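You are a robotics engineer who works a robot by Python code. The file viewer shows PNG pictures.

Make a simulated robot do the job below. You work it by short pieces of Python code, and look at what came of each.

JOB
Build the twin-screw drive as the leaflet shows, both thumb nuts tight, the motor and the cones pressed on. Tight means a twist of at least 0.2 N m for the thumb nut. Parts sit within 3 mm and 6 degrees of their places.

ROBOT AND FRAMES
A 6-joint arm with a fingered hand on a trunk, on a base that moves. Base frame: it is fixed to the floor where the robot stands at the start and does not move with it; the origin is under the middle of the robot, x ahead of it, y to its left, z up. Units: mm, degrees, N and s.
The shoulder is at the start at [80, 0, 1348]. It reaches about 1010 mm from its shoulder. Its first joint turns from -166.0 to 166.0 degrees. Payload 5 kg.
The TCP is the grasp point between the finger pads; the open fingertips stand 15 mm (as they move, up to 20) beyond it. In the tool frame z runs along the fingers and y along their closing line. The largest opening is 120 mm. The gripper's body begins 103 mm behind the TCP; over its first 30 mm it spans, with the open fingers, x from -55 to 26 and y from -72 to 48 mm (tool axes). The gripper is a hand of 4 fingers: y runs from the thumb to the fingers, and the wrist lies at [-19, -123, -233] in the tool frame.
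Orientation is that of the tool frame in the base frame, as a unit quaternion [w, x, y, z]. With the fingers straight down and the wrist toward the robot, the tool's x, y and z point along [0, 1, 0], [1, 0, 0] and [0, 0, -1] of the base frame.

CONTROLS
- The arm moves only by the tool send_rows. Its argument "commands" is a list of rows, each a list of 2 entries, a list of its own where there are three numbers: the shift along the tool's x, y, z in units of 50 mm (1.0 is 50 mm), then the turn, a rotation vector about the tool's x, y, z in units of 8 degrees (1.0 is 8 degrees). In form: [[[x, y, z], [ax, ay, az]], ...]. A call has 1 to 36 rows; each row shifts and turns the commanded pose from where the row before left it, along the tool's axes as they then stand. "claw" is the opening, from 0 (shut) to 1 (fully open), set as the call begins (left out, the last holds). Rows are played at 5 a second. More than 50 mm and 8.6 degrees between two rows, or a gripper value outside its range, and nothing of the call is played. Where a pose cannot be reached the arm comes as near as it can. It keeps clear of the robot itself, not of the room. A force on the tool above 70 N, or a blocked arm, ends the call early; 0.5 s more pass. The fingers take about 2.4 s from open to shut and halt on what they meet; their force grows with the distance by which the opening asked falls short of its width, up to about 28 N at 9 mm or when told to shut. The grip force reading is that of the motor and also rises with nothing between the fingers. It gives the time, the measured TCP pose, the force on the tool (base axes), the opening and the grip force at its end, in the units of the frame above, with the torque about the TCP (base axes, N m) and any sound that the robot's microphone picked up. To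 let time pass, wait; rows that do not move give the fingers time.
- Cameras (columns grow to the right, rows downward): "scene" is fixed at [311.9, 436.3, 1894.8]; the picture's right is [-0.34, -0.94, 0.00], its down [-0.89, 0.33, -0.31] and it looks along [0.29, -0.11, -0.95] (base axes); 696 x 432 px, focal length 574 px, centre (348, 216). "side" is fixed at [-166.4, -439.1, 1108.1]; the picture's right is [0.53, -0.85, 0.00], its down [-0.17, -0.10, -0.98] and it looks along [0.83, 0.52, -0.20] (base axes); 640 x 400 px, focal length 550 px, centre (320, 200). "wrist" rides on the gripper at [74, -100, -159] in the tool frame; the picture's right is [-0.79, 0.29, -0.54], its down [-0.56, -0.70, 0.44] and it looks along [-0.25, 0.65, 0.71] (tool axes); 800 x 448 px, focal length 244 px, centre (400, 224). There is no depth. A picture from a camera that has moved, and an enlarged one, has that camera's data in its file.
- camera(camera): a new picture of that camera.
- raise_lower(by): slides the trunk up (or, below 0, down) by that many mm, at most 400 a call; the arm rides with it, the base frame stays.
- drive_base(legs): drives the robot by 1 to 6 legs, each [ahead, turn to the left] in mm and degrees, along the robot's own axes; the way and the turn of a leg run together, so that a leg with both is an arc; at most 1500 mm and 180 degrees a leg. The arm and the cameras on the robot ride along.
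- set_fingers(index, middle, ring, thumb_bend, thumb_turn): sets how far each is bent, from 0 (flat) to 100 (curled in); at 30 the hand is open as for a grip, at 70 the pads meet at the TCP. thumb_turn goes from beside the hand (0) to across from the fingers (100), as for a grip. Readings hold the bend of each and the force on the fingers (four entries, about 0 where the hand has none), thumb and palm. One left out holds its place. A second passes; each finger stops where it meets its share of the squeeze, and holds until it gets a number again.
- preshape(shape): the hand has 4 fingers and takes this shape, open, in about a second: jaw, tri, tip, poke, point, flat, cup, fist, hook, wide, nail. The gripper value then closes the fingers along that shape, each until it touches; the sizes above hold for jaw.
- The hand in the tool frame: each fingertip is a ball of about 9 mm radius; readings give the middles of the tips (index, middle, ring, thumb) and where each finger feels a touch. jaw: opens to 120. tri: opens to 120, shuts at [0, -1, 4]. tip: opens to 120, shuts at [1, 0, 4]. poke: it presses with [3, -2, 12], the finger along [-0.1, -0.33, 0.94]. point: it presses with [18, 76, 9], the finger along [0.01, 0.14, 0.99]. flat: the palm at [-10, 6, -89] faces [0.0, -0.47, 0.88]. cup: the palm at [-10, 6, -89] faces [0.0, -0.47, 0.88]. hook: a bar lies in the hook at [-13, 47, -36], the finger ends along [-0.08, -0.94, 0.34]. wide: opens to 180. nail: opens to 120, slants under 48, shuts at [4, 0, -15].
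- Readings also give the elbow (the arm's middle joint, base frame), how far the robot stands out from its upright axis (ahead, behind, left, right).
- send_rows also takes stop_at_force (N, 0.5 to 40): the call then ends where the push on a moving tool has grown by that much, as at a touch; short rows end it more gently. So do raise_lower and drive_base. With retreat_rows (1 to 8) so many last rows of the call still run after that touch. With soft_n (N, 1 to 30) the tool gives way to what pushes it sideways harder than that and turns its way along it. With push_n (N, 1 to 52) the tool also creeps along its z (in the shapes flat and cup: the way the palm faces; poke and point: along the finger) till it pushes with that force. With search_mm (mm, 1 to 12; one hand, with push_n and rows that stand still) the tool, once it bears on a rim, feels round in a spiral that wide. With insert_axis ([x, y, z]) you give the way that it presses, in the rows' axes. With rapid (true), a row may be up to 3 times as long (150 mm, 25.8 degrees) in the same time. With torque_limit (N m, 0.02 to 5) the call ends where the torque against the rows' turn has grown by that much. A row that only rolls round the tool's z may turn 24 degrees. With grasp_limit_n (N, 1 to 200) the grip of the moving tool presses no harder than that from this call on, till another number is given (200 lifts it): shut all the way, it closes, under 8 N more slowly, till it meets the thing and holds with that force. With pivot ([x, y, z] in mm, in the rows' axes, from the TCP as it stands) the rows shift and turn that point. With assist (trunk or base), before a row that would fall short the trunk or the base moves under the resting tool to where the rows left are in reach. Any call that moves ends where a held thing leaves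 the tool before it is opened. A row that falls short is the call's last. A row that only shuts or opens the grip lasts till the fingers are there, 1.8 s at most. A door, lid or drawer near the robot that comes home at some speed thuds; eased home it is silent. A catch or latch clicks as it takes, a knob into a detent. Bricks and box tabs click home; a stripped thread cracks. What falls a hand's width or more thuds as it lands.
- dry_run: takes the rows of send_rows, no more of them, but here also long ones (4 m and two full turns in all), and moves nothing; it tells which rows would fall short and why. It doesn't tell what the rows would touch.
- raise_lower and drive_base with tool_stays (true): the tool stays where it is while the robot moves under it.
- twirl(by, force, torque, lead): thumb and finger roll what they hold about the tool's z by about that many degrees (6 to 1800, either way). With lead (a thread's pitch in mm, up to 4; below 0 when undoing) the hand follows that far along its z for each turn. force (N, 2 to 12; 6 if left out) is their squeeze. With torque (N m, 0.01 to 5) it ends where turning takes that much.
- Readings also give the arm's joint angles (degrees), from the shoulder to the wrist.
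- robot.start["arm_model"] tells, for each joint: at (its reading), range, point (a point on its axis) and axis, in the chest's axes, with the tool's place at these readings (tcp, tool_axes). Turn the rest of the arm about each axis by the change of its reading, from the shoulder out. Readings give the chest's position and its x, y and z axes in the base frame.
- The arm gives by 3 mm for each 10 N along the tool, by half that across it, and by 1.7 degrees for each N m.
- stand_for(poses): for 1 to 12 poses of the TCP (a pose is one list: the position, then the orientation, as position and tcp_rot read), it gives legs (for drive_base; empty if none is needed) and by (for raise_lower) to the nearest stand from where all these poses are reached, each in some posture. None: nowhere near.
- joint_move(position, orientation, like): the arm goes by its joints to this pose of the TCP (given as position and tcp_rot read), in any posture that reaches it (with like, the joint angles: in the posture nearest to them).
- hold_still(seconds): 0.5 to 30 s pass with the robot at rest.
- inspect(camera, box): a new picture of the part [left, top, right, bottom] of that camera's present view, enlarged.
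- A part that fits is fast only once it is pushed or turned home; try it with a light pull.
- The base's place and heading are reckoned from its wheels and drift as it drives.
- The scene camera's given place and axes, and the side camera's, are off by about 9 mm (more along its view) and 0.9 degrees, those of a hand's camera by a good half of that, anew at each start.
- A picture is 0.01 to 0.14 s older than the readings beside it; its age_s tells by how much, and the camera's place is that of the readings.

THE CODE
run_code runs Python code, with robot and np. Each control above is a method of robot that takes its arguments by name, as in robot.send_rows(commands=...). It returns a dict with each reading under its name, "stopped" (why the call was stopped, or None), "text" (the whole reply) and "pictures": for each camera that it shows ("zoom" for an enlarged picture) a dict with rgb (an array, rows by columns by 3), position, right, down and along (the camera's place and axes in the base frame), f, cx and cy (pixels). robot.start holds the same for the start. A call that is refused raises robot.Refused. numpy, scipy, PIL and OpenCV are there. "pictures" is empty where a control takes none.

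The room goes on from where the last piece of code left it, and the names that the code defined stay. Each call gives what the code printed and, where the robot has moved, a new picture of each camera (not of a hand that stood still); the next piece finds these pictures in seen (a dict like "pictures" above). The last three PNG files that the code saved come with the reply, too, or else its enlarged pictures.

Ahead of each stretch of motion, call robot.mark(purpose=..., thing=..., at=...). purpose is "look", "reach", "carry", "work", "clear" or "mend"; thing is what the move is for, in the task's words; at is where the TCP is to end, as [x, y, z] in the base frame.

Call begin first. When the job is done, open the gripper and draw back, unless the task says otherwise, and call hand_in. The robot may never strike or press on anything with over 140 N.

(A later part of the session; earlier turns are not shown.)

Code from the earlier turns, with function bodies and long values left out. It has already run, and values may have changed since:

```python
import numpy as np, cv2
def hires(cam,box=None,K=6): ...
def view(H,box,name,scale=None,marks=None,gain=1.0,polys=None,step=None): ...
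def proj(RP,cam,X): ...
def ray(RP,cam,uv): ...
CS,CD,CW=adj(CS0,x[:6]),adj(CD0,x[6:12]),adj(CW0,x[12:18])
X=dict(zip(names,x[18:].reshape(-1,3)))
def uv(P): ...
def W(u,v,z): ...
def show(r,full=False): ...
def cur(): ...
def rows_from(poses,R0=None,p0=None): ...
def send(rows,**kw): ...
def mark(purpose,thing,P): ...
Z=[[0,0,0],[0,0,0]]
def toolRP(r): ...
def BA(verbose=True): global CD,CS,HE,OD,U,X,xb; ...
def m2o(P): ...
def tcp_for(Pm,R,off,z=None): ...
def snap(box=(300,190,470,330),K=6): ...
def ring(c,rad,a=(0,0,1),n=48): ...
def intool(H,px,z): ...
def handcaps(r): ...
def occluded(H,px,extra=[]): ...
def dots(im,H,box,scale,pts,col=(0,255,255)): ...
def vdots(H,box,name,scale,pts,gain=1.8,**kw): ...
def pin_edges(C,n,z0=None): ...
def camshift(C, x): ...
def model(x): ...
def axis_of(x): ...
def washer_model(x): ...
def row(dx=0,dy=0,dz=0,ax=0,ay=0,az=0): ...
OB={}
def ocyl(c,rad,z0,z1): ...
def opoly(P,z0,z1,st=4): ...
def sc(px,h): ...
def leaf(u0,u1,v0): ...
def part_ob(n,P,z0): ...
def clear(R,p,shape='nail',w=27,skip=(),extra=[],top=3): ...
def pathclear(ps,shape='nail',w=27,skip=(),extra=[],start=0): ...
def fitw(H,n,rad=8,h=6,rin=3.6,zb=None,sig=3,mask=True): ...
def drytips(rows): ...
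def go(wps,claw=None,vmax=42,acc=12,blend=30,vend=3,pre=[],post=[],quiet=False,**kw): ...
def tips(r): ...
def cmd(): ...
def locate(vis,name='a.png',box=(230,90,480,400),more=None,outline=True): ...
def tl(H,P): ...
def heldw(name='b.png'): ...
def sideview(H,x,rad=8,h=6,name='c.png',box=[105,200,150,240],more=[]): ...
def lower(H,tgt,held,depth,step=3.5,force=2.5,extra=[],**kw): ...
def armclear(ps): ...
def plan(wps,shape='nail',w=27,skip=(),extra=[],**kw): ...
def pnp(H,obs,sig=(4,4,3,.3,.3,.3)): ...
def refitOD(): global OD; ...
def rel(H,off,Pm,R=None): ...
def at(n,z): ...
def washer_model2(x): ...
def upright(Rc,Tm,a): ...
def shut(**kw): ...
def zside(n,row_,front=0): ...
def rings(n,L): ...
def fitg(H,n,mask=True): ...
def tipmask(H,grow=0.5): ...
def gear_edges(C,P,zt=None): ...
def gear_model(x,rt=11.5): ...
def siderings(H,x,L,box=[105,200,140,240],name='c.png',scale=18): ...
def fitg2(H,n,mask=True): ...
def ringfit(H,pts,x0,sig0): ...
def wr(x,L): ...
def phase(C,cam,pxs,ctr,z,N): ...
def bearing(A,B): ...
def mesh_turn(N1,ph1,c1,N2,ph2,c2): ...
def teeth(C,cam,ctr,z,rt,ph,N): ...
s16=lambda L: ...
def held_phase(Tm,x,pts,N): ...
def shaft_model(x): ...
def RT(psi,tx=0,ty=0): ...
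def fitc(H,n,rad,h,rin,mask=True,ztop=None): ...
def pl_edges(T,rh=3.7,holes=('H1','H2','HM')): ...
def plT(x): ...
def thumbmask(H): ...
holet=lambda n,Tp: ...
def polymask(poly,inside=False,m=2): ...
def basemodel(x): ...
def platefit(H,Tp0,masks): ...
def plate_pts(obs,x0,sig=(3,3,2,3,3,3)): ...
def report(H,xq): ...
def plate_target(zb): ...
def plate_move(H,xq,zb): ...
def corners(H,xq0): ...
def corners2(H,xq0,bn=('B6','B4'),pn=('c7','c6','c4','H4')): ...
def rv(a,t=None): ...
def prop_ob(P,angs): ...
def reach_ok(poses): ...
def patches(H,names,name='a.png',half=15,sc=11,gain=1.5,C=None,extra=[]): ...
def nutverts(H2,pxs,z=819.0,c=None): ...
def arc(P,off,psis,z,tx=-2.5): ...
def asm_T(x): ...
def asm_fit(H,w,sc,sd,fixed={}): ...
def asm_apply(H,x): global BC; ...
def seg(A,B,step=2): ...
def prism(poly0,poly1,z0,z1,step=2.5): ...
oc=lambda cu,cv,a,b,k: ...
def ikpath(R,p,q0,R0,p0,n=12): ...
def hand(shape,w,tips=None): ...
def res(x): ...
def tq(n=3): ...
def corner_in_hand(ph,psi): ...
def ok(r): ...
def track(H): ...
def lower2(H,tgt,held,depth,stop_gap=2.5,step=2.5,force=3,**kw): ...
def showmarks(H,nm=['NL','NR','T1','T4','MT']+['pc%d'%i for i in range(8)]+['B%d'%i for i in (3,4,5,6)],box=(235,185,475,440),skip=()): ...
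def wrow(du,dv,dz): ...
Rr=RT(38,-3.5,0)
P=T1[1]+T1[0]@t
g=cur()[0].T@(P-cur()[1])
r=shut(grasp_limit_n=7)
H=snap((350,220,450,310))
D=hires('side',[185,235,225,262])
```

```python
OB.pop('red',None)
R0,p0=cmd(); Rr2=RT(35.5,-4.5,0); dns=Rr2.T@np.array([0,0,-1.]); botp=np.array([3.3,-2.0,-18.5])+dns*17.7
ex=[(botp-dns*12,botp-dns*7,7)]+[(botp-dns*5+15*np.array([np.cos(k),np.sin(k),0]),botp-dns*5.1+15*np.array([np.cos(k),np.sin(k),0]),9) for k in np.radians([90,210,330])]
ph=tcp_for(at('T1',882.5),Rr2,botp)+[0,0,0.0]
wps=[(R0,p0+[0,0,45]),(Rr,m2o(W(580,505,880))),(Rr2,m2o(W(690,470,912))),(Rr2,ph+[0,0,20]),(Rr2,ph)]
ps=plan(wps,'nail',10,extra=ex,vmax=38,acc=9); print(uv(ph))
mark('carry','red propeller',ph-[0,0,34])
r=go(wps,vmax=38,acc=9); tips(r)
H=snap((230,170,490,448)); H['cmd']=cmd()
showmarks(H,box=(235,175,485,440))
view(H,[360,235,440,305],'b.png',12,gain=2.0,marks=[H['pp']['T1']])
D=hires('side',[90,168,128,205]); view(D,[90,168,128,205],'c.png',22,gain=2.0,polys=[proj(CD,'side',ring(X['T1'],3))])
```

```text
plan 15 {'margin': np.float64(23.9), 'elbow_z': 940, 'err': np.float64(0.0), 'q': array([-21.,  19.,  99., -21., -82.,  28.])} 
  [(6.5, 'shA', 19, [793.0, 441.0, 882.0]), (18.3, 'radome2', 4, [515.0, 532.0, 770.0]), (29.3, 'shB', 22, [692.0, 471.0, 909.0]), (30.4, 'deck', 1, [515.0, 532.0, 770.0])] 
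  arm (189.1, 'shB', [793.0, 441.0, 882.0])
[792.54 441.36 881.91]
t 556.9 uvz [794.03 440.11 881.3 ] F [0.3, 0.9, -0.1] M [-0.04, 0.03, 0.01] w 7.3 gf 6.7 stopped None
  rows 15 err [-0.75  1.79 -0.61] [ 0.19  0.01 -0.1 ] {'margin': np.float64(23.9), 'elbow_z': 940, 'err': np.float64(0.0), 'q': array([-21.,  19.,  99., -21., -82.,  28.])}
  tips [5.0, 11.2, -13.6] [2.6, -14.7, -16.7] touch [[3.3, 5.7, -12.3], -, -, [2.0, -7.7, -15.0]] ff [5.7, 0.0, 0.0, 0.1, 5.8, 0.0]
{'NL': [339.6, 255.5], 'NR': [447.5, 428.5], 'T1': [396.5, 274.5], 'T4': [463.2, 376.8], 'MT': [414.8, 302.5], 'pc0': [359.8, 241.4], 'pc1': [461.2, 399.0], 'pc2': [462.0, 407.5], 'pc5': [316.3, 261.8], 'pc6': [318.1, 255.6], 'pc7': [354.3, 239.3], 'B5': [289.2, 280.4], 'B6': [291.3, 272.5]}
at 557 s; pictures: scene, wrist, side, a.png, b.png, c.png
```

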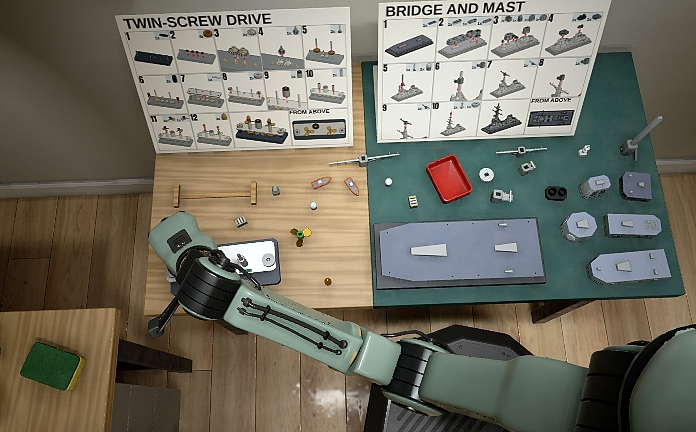

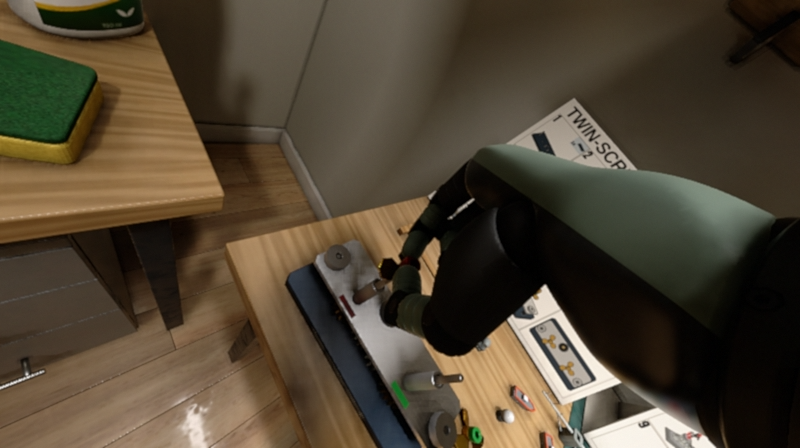

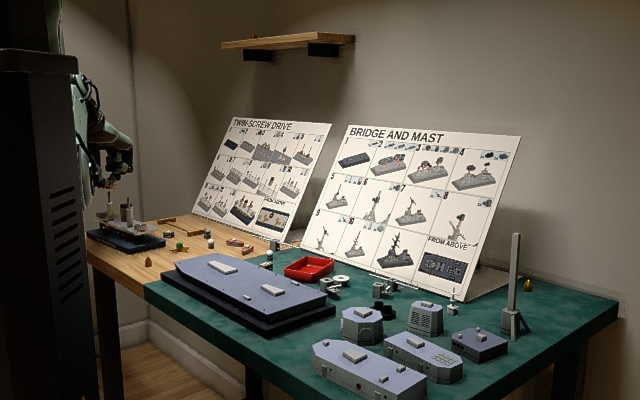

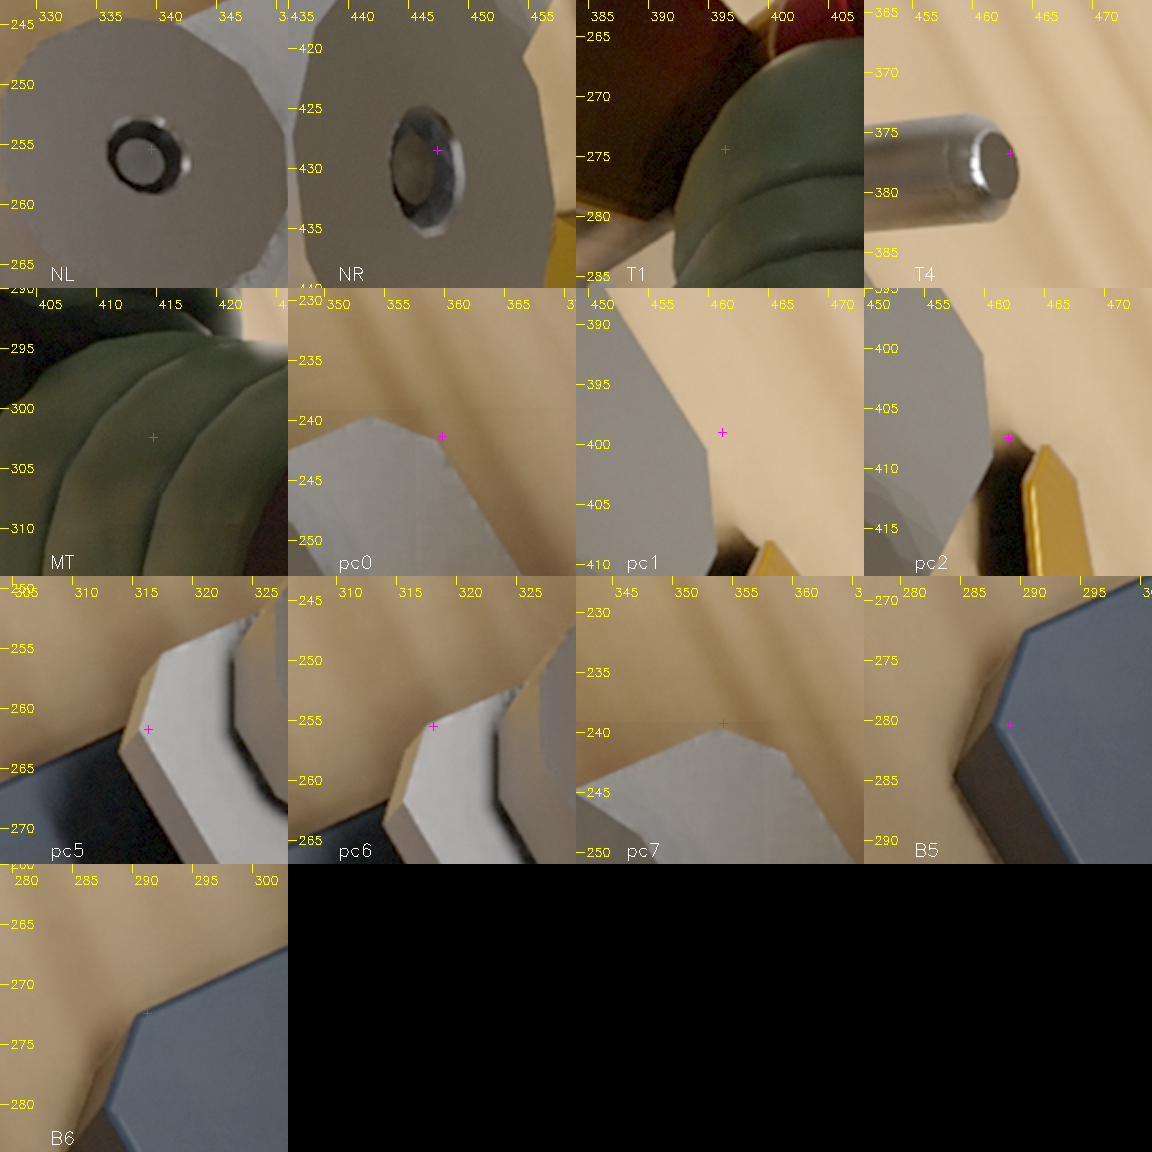

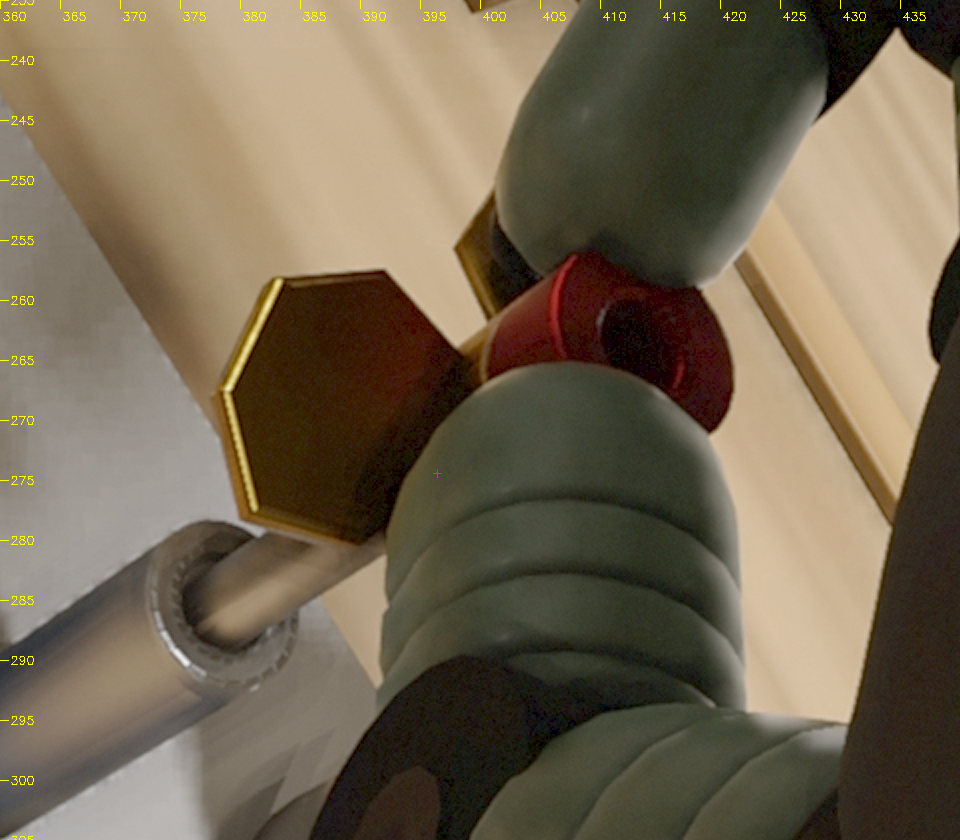

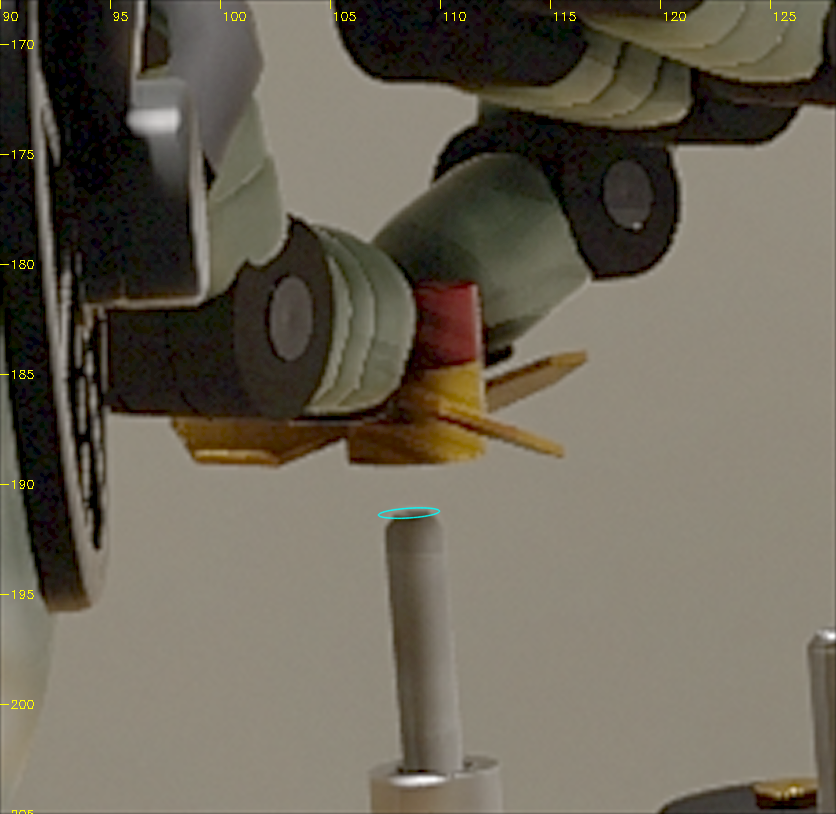

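```python
X['S1']=at('P1',848.5); X['S4']=at('P4',848.5)
pnp(H,{'T4':(462.3,377.7),'pc0':(359.45,241.65),'pc1':(459.95,400.5),'pc2':(460.75,408.9),'pc5':(315.55,261.8),'pc6':(317.45,255.35),'pc7':(353.95,239.7),'B5':(287.8,280.4),'B6':(290.45,272.6),'S1':(378.5,285.4)})
so=np.array([0.17,0.2])
pts=[('wrist',0,17.8,[(413.6,263.9)],0.25),
('wrist',7,17.8,[(406.2,261.5),(421.1,266.5),(419.5,270.8),(407.8,256.8)],0.3),
('wrist',7,10,[(400.4,265.5),(401.5,261.8)],0.4),
('side',0,0,[np.array([108.95,188.7])-so],0.06),('side',0,17.8,[np.array([108.55,181.1])-so],0.1)]
a0=-dns; x0=list(botp)+[np.degrees(np.arctan2(a0[0],-a0[2])),np.degrees(np.arctan2(a0[1],-a0[2]))]
xs=ringfit(H,pts,x0,np.array([3,3,3,2.5,2.5]))
a=axis_of(xs); T=H['Tm']; print('bottom',uv(T[1]+T[0]@xs[:3]),'top',uv(T[1]+T[0]@(xs[:3]+a*17.8)),'pin',uv(X['T1']),'tilt',np.degrees(np.arccos((T[0]@a)[2])),'top in tool',xs[:3]+a*17.8, uv(cur()[1])-uv(cmd()[1]))
# blade tip direction
o=ray(H['C2'],'wrist',(378.2,268.2)); zt=(T[1]+T[0]@xs[:3])[2]+5.9; Pt=o[0]+o[1]*(zt-o[0][2])/o[1][2]; d=uv(Pt)-uv(T[1]+T[0]@(xs[:3]+a*5.9)); print('blade',np.degrees(np.arctan2(d[1],d[0])),np.hypot(d[0],d[1]),'want',175.05-240)
```

```text
pnp [ 0.6  -0.33  0.22 -0.1  -0.22  0.32] [-0.3  0.  -0.2  0.   0.1 -0.1  0.1  0.1 -0.1 -0.  -0.1  0.2 -0.3 -0.2  0.4 -0.  -0.1 -0.2  0.4  0.1]
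  x [ 2.14 -2.35 -1.16 -0.04  1.82] sd [0.43 0.65 0.21 1.56 1.97] res [ 1.3 -0.9  0.2 -0.9 -1.1 -0.3 -0.  -1.  -0.1  0.5 -4.2  1. ]
bottom [796.97 435.39 881.83] top [796.41 434.7  899.61] pin [796.88 434.43 875.4 ] tilt 2.878966667012039 top in tool [  2.13  -1.78 -18.95] [ 0.82 -1.7  -1.18]
blade -67.3194905834097 24.529845495450555 want -64.94999999999999
at 557 s; pictures: scene, wrist, side
```

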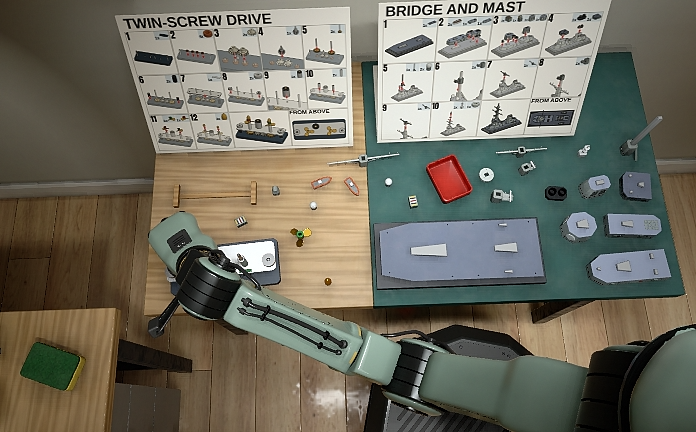

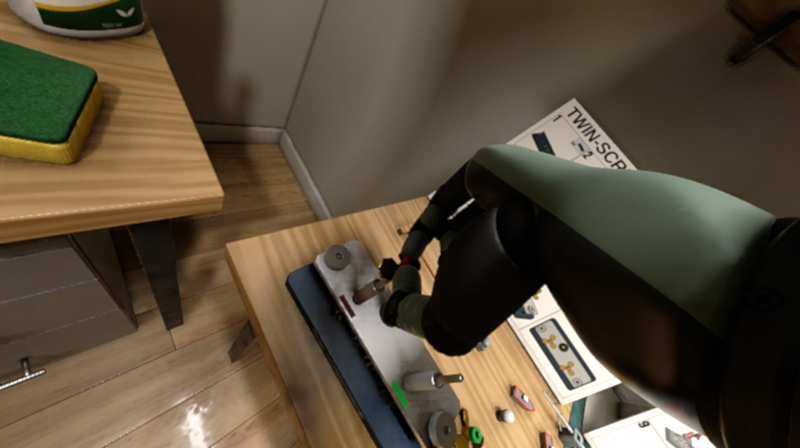

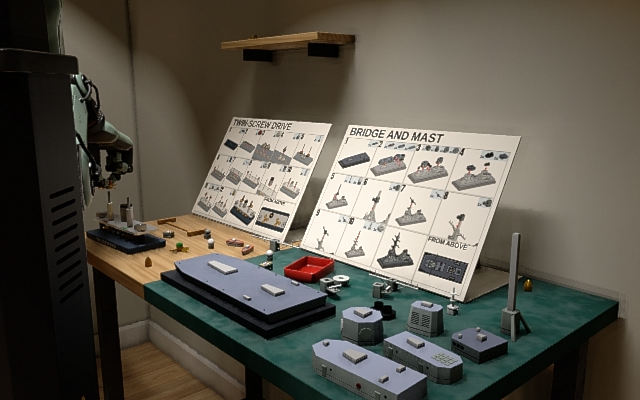

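```python
def slide(Rn,piv,du,dv,steps,force=3,first=2):
    R0,p0=cmd(); piv=np.array(piv[:3],float); c=p0+R0@piv+OD[0].T@(W(du,dv,-first)-W(0,0,0)); ps=[(Rn,c-Rn@piv)]
    for s in steps: ps.append((Rn,ps[-1][1]-[0,0,s]))
    pA=cur()[1]; r=send(rows_from(ps,R0,p0),stop_at_force=force); show(r); tips(r); print('  went',(uv(cur()[1])-uv(pA)).round(1)); return r
r=slide(RT(33.3,-3.8,0),xs,0.6,-1.1,[2.5,2.5,2.5,3,5,5,5,3,2.5,2.5])
D=hires('side',[90,178,135,215]); view(D,[90,178,135,215],'c.png',22,gain=2.0,polys=[proj(CD,'side',ring(at('T1',z),7))+so for z in (848.5,866.3)])
H2=snap((360,235,440,305)); view(H2,[360,235,440,305],'b.png',12,gain=2.2)
```

```text
t 559.4 uvz [794.28 440.24 846.8 ] F [-0.2, -0.1, 2.9] M [0.01, 0.01, -0.01] w 7.3 gf 7.1 stopped None
  tips [5.0, 11.2, -13.6] [2.6, -14.7, -16.7] touch [[1.9, 4.9, -11.7], -, -, [2.1, -8.2, -14.9]] ff [6.3, 0.0, 0.0, 0.1, 6.7, 0.1]
  went [  0.3   0.1 -34.5]
at 560 s; pictures: scene, wrist, side, c.png, b.png
```

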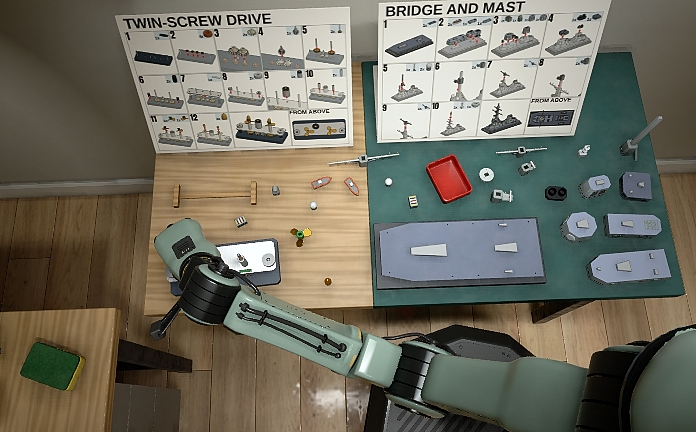

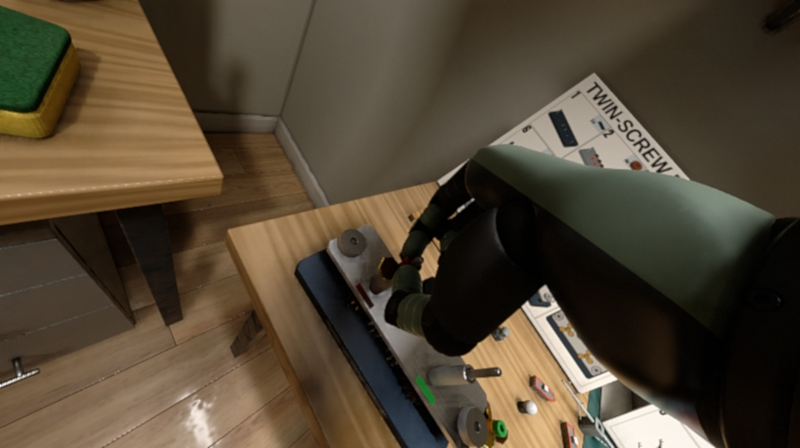

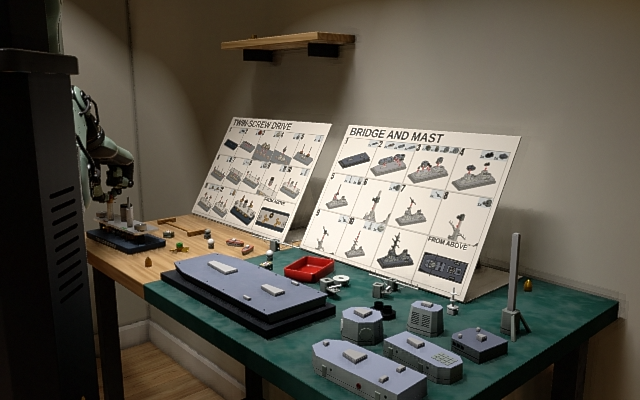

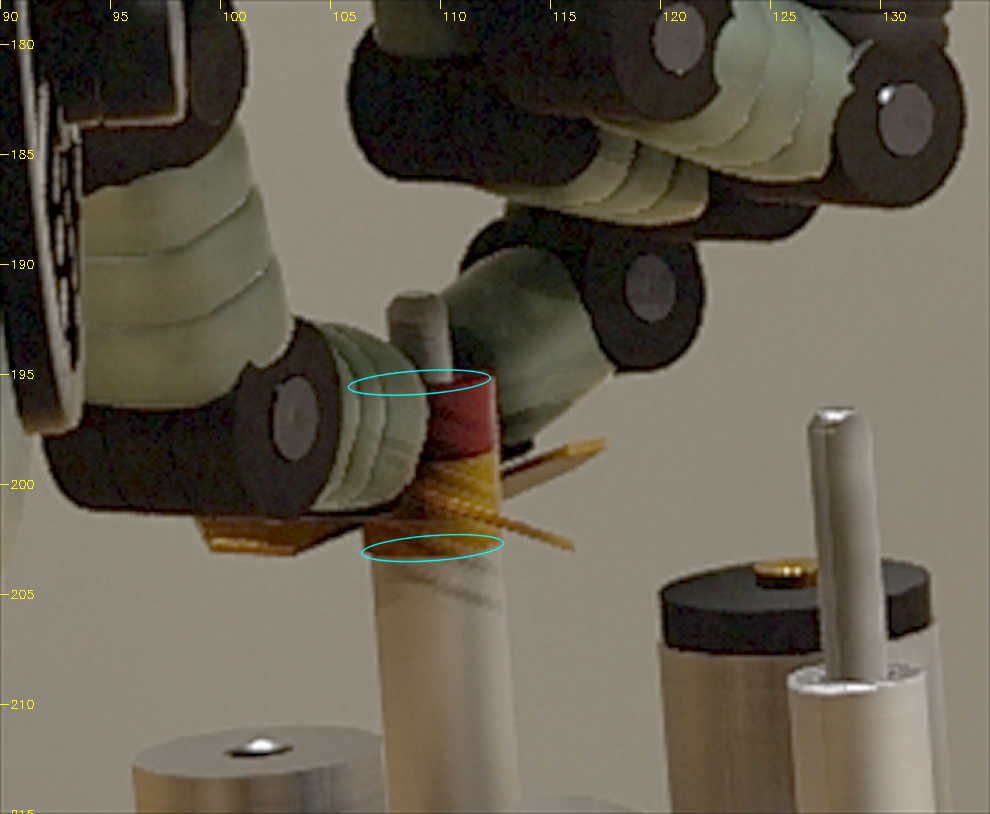

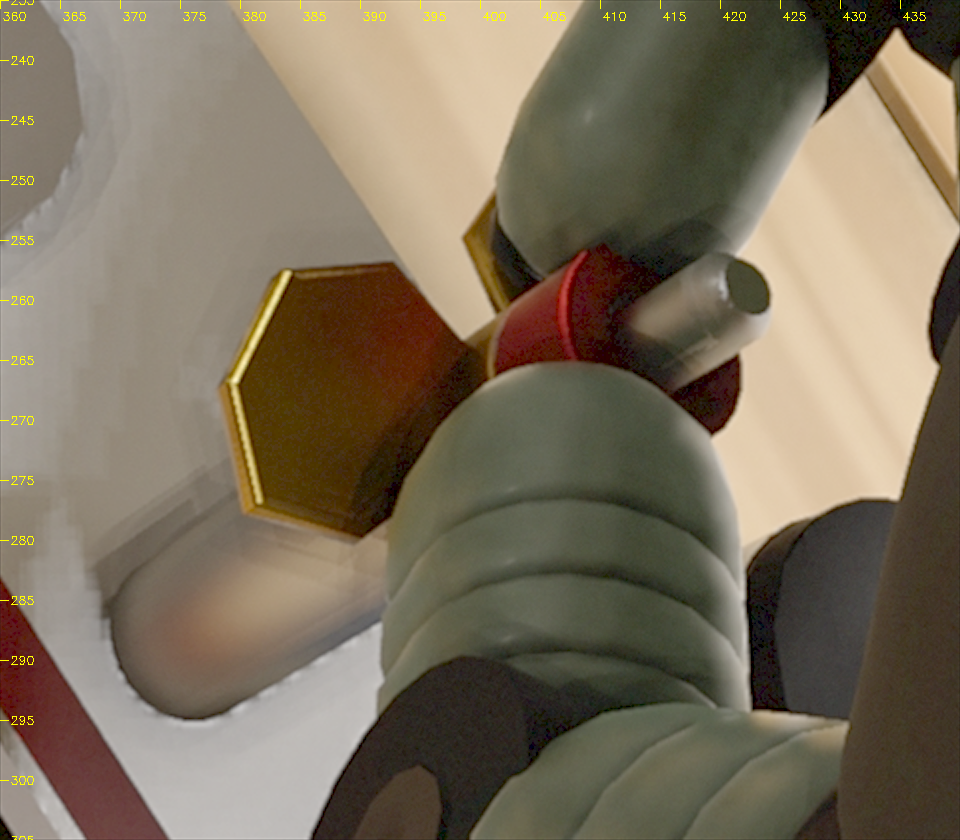

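```python
def prop_at(P,z0,angs):
    out=[ocyl(P,7,z0,z0+18)]
    for a_ in angs:
        c=uv(P)[:2]+15*np.array([np.cos(np.radians(a_)),np.sin(np.radians(a_))]); out.append(ocyl(W(c[0],c[1],z0),8.5,z0+1,z0+9))
    return np.vstack(out)
offp=np.array([3.3,-1.6,-17.8]); Rg=RT(54.5,-3.5,0); pg=tcp_for(at('green',778.4),Rg,offp)
R0,p0=cmd()
mark('clear','red propeller',p0+[0,0,30])
r=go([(R0,p0+[0,0,34])],claw=24/120,pre=[Z,Z,Z],vend=14,acc=8)
OB['red']=prop_at(X['P1'],848.5,[175,55,-65])
R0,p0=cmd()
wps=[(R0,p0+[0,0,10]),(RT(42,-3.6,0),m2o(W(700,480,897))),(Rg,m2o(W(612,510,860))),(Rg,pg+[0,0,50]),(Rg,pg+[0,0,20])]
ps=plan(wps,'nail',24,acc=10)
print(pathclear([ps[-1],(Rg,pg)],'nail',24,skip=('green',)))
dr=robot.dry_run(commands=rows_from(ps+[(Rg,pg)],R0,p0))['text']; print(dr[:200])
```

```text
t 562.4 uvz [793.62 439.81 879.2 ] F [0.2, 0.1, -0.2] M [0.03, -0.01, 0.01] w 24.3 gf 0.1 stopped None
  rows 6 err [-0.89  0.57 -1.45] [-0.05  0.19  0.18] {'margin': np.float64(31.6), 'elbow_z': 975, 'err': np.float64(0.0), 'q': array([-21.,  20.,  98., -22., -83.,  31.])}
plan 12 {'margin': np.float64(29.9), 'elbow_z': 942, 'err': np.float64(0.0), 'q': array([  9.,   0., 107.,  11., -68., -17.])} 
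  [(11.2, 'green', 0, [598.0, 513.0, 781.0]), (21.6, 'shA', 0, [791.0, 441.0, 888.0]), (24.2, 'shB', 0, [723.0, 470.0, 895.0]), (28.4, 'red', 0, [791.0, 441.0, 888.0])] 
  arm (193.9, 'shB', [791.0, 441.0, 888.0])
[(-10.0, 'shB', 0, [716.0, 469.0, 840.0]), (-4.1, 'slB', 0, [716.0, 469.0, 840.0]), (1.3, 'nutA', 0, [667.0, 487.0, 815.0]), (8.2, 'motor', 3, [735.0, 462.0, 850.0])]
every row is in reach
fingertips at the last pose, as now bent (base frame): [[683.0, 433.0, 776.0], [669.0, 403.0, 817.0], [678.0, 383.0, 826.0], [649.0, 405.0, 776.0]]
at 562 s; pictures: scene, wrist, side
```

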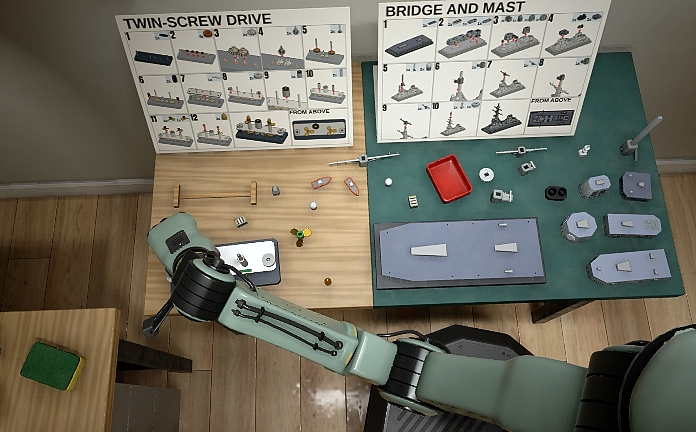

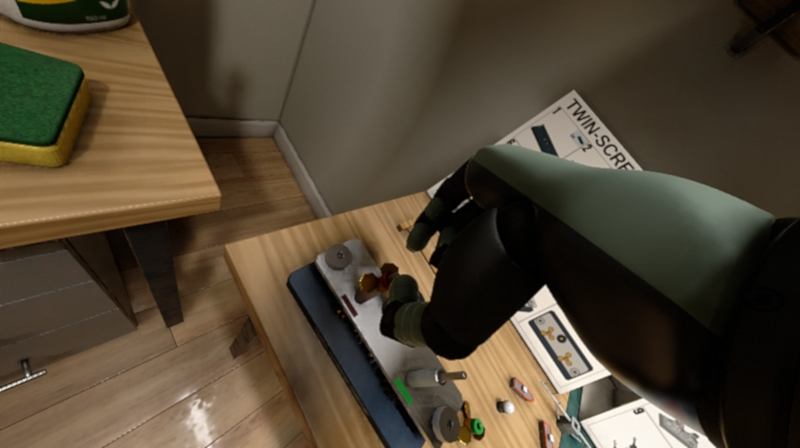

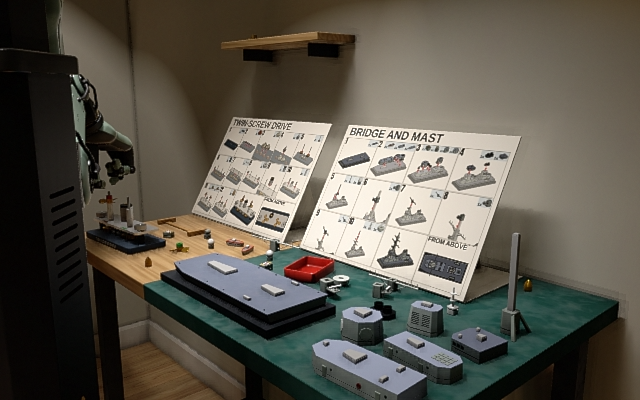

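```python
print(clear(Rg,pg,'nail',24,skip=('green',)))
mark('reach','green propeller',pg)
r=go(wps,acc=10); tips(r)
H=snap((350,220,450,310)); view(H,[350,220,450,310],'a.png',10,gain=1.6,polys=[proj(H['C'],'wrist',ring(at('green',z),q)) for q,z in ((7,778.4),(7,760.7),(3.8,778.4))])
D=hires('side',[155,215,210,265]); view(D,[155,215,210,265],'b.png',16,gain=2.0)
```

```text
[(17.5, 'radome2', 9), (25.9, 'base', 4), (35.9, 'plate2', 4)]
t 565.2 uvz [598.16 514.34 782.6 ] F [-0.4, -0.2, -0.2] M [-0.01, -0.02, -0.01] w 24.3 gf 0.0 stopped None
  rows 12 err [ 1.35 -0.72  1.87] [-0.11 -0.13  0.01] {'margin': np.float64(29.9), 'elbow_z': 942, 'err': np.float64(0.0), 'q': array([  9.,   0., 107.,  11., -68., -17.])}
  tips [3.6, 22.3, -14.9] [1.7, -22.2, -15.9] touch None ff [0.0, 0.0, 0.0, 0.0, 0.0, 0.0]
at 565 s; pictures: scene, wrist, side, a.png, b.png
```

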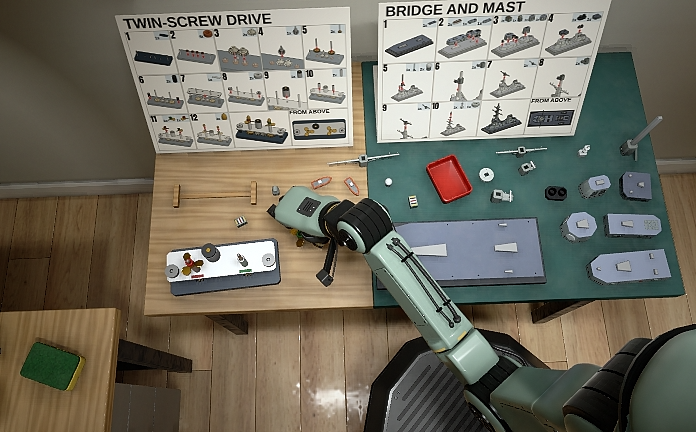

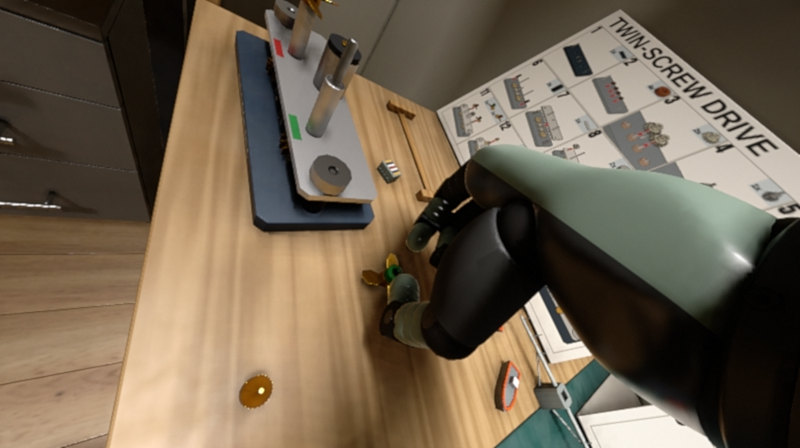

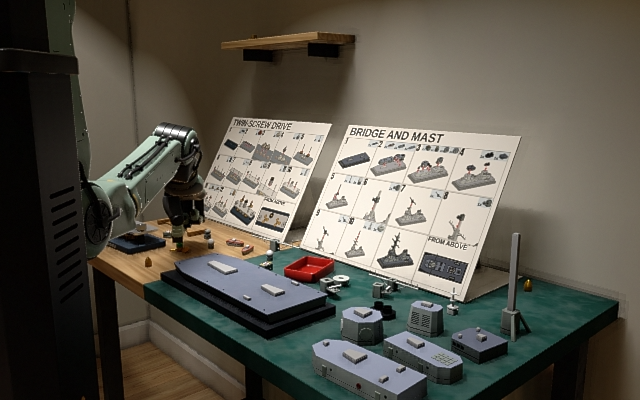

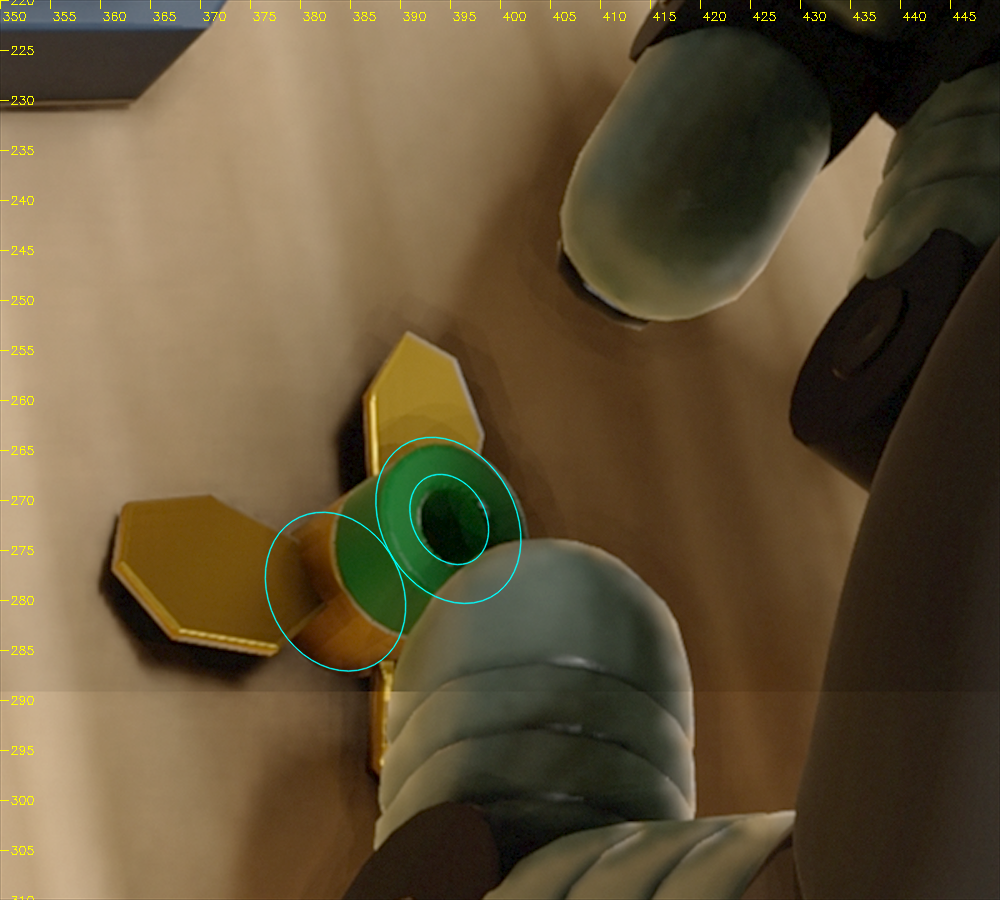

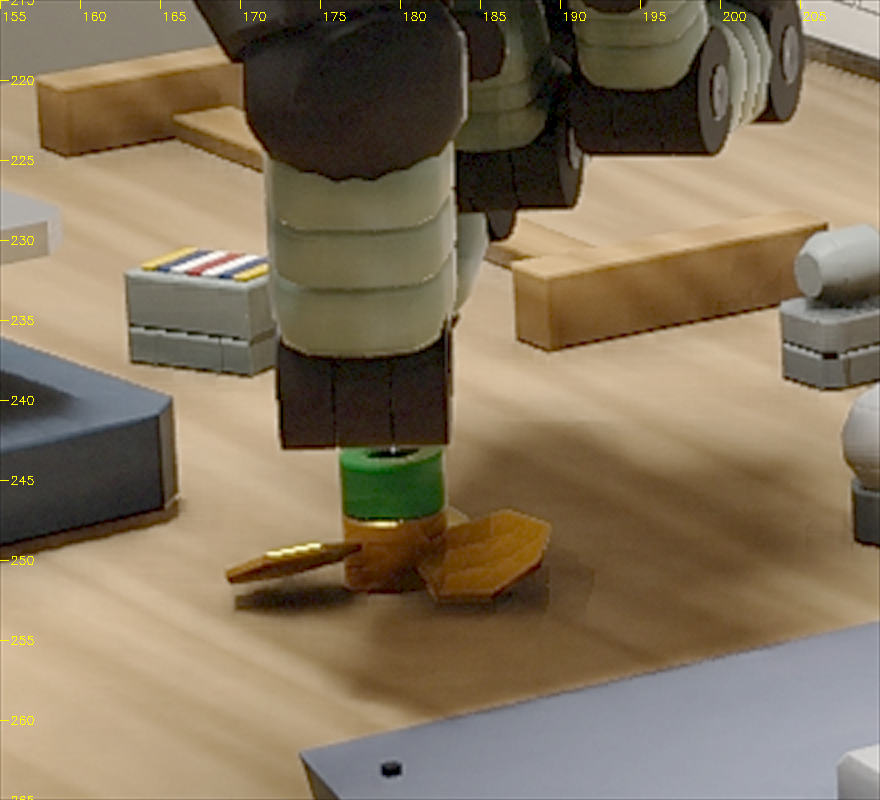

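```python
t=intool(H,(395.3,272.5),778.4); d=t-offp
lag=cur()[0].T@(cur()[1]-cmd()[1]); print(t,d,lag)
d=d+0.4*lag
r=send([row(*(d*k)) for k in (.3,.25,.2,.15,.1)],stop_at_force=2); show(r); tips(r)
T1=toolRP(H['r']); P=T1[1]+T1[0]@t; g=cur()[0].T@(P-cur()[1]); print('top now',g)
H=snap((350,220,450,310)); print('seen',fitc(H,'green',7,7.5,0,mask=tipmask(H)))
view(H,[350,220,450,310],'a.png',10,gain=1.6,polys=[proj(HE,'wrist',ring(offp,7))])
D=hires('side',[155,215,210,265]); view(D,[155,215,210,265],'b.png',16,gain=2.0)
```

```text
[ 4.38 -3.3   3.21] [ 1.08 -1.7  21.01] [-1.21  1.   -1.62]
t 566.5 uvz [598.09 514.46 760.5 ] F [-0.5, -0.4, -0.9] M [0.0, 0.01, 0.04] w 24.3 gf 0.0 stopped None
  tips [3.6, 22.3, -14.9] [1.7, -22.2, -15.9] touch None ff [0.1, 0.0, 0.1, 0.0, 0.1, 0.0]
top now [  4.46  -1.95 -18.85]
  fit n=57/58 med 0.09 px x [1.53 0.25] sd [0.04 0.03]
seen [  3.96  -0.71 -18.05]
at 566 s; pictures: scene, wrist, side, a.png, b.png
```

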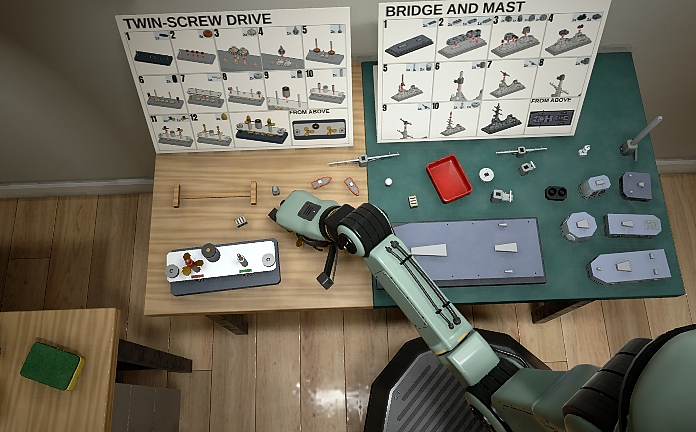

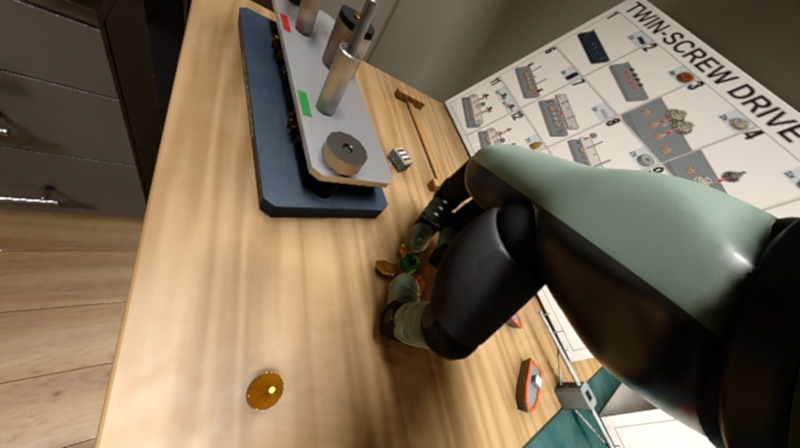

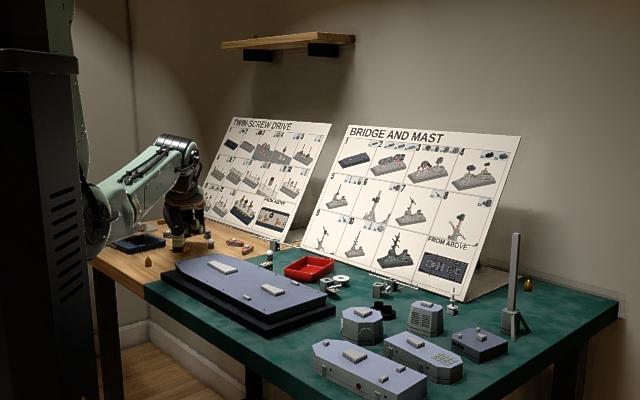

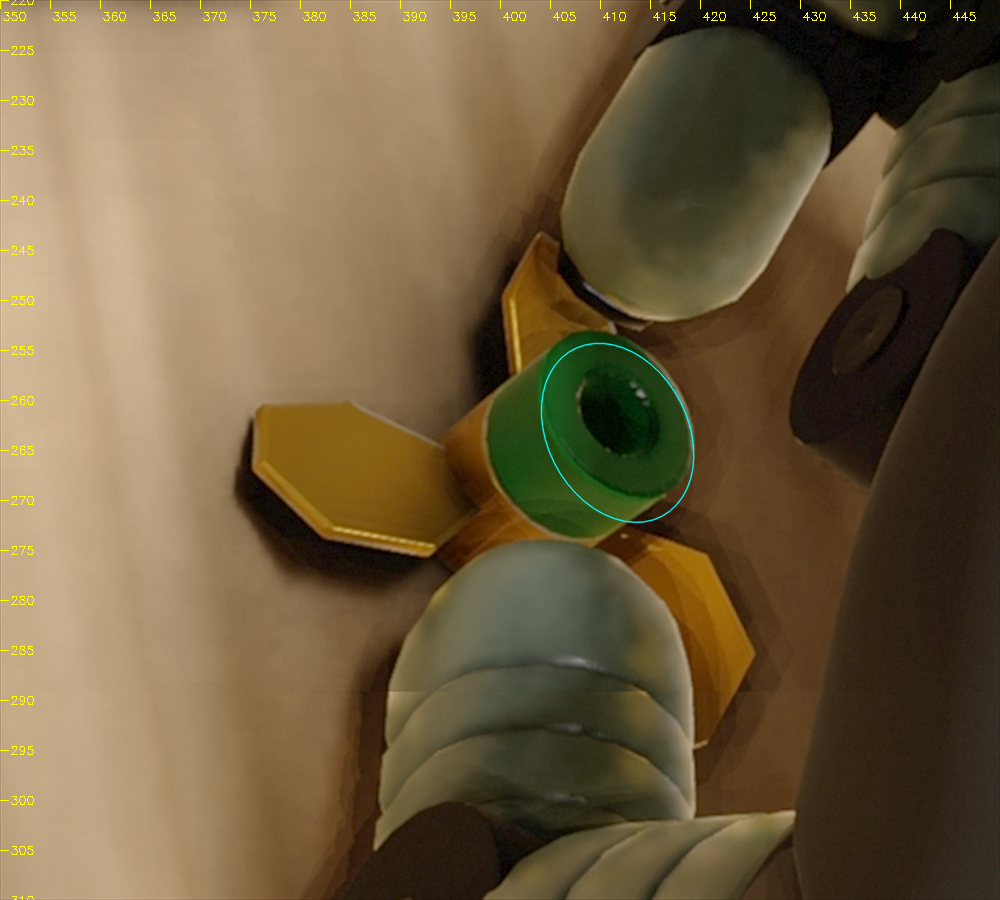

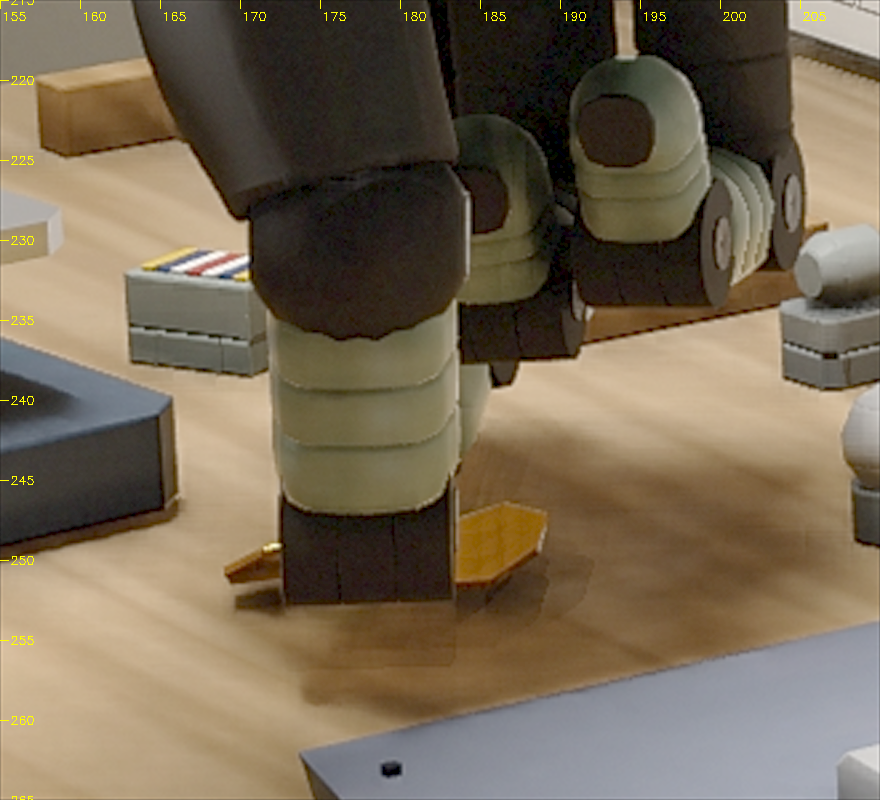

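```python
r=send([row(0,0.3,-1.1)])
r=shut(grasp_limit_n=7)
H=snap((350,220,450,310)); view(H,[365,240,430,300],'a.png',14,gain=1.8)
D=hires('side',[160,232,200,260]); view(D,[160,232,200,260],'b.png',24,gain=2.0,polys=[proj(CD,'side',ring(at('green',z),7)) for z in (778.4,)])
```

```text
t 568.1 uvz [598.56 514.63 762.9 ] F [-0.3, -0.8, -0.7] M [0.0, 0.02, -0.01] w 9.9 gf 6.6 stopped None
  tips [4.8, 11.7, -15.2] [2.6, -17.7, -17.6] touch [[6.3, 4.8, -14.7], -, -, [4.2, -8.9, -14.8]] ff [1.7, 0.1, 0.0, 0.0, 1.7, 0.0]
at 568 s; pictures: scene, wrist, side, a.png, b.png
```

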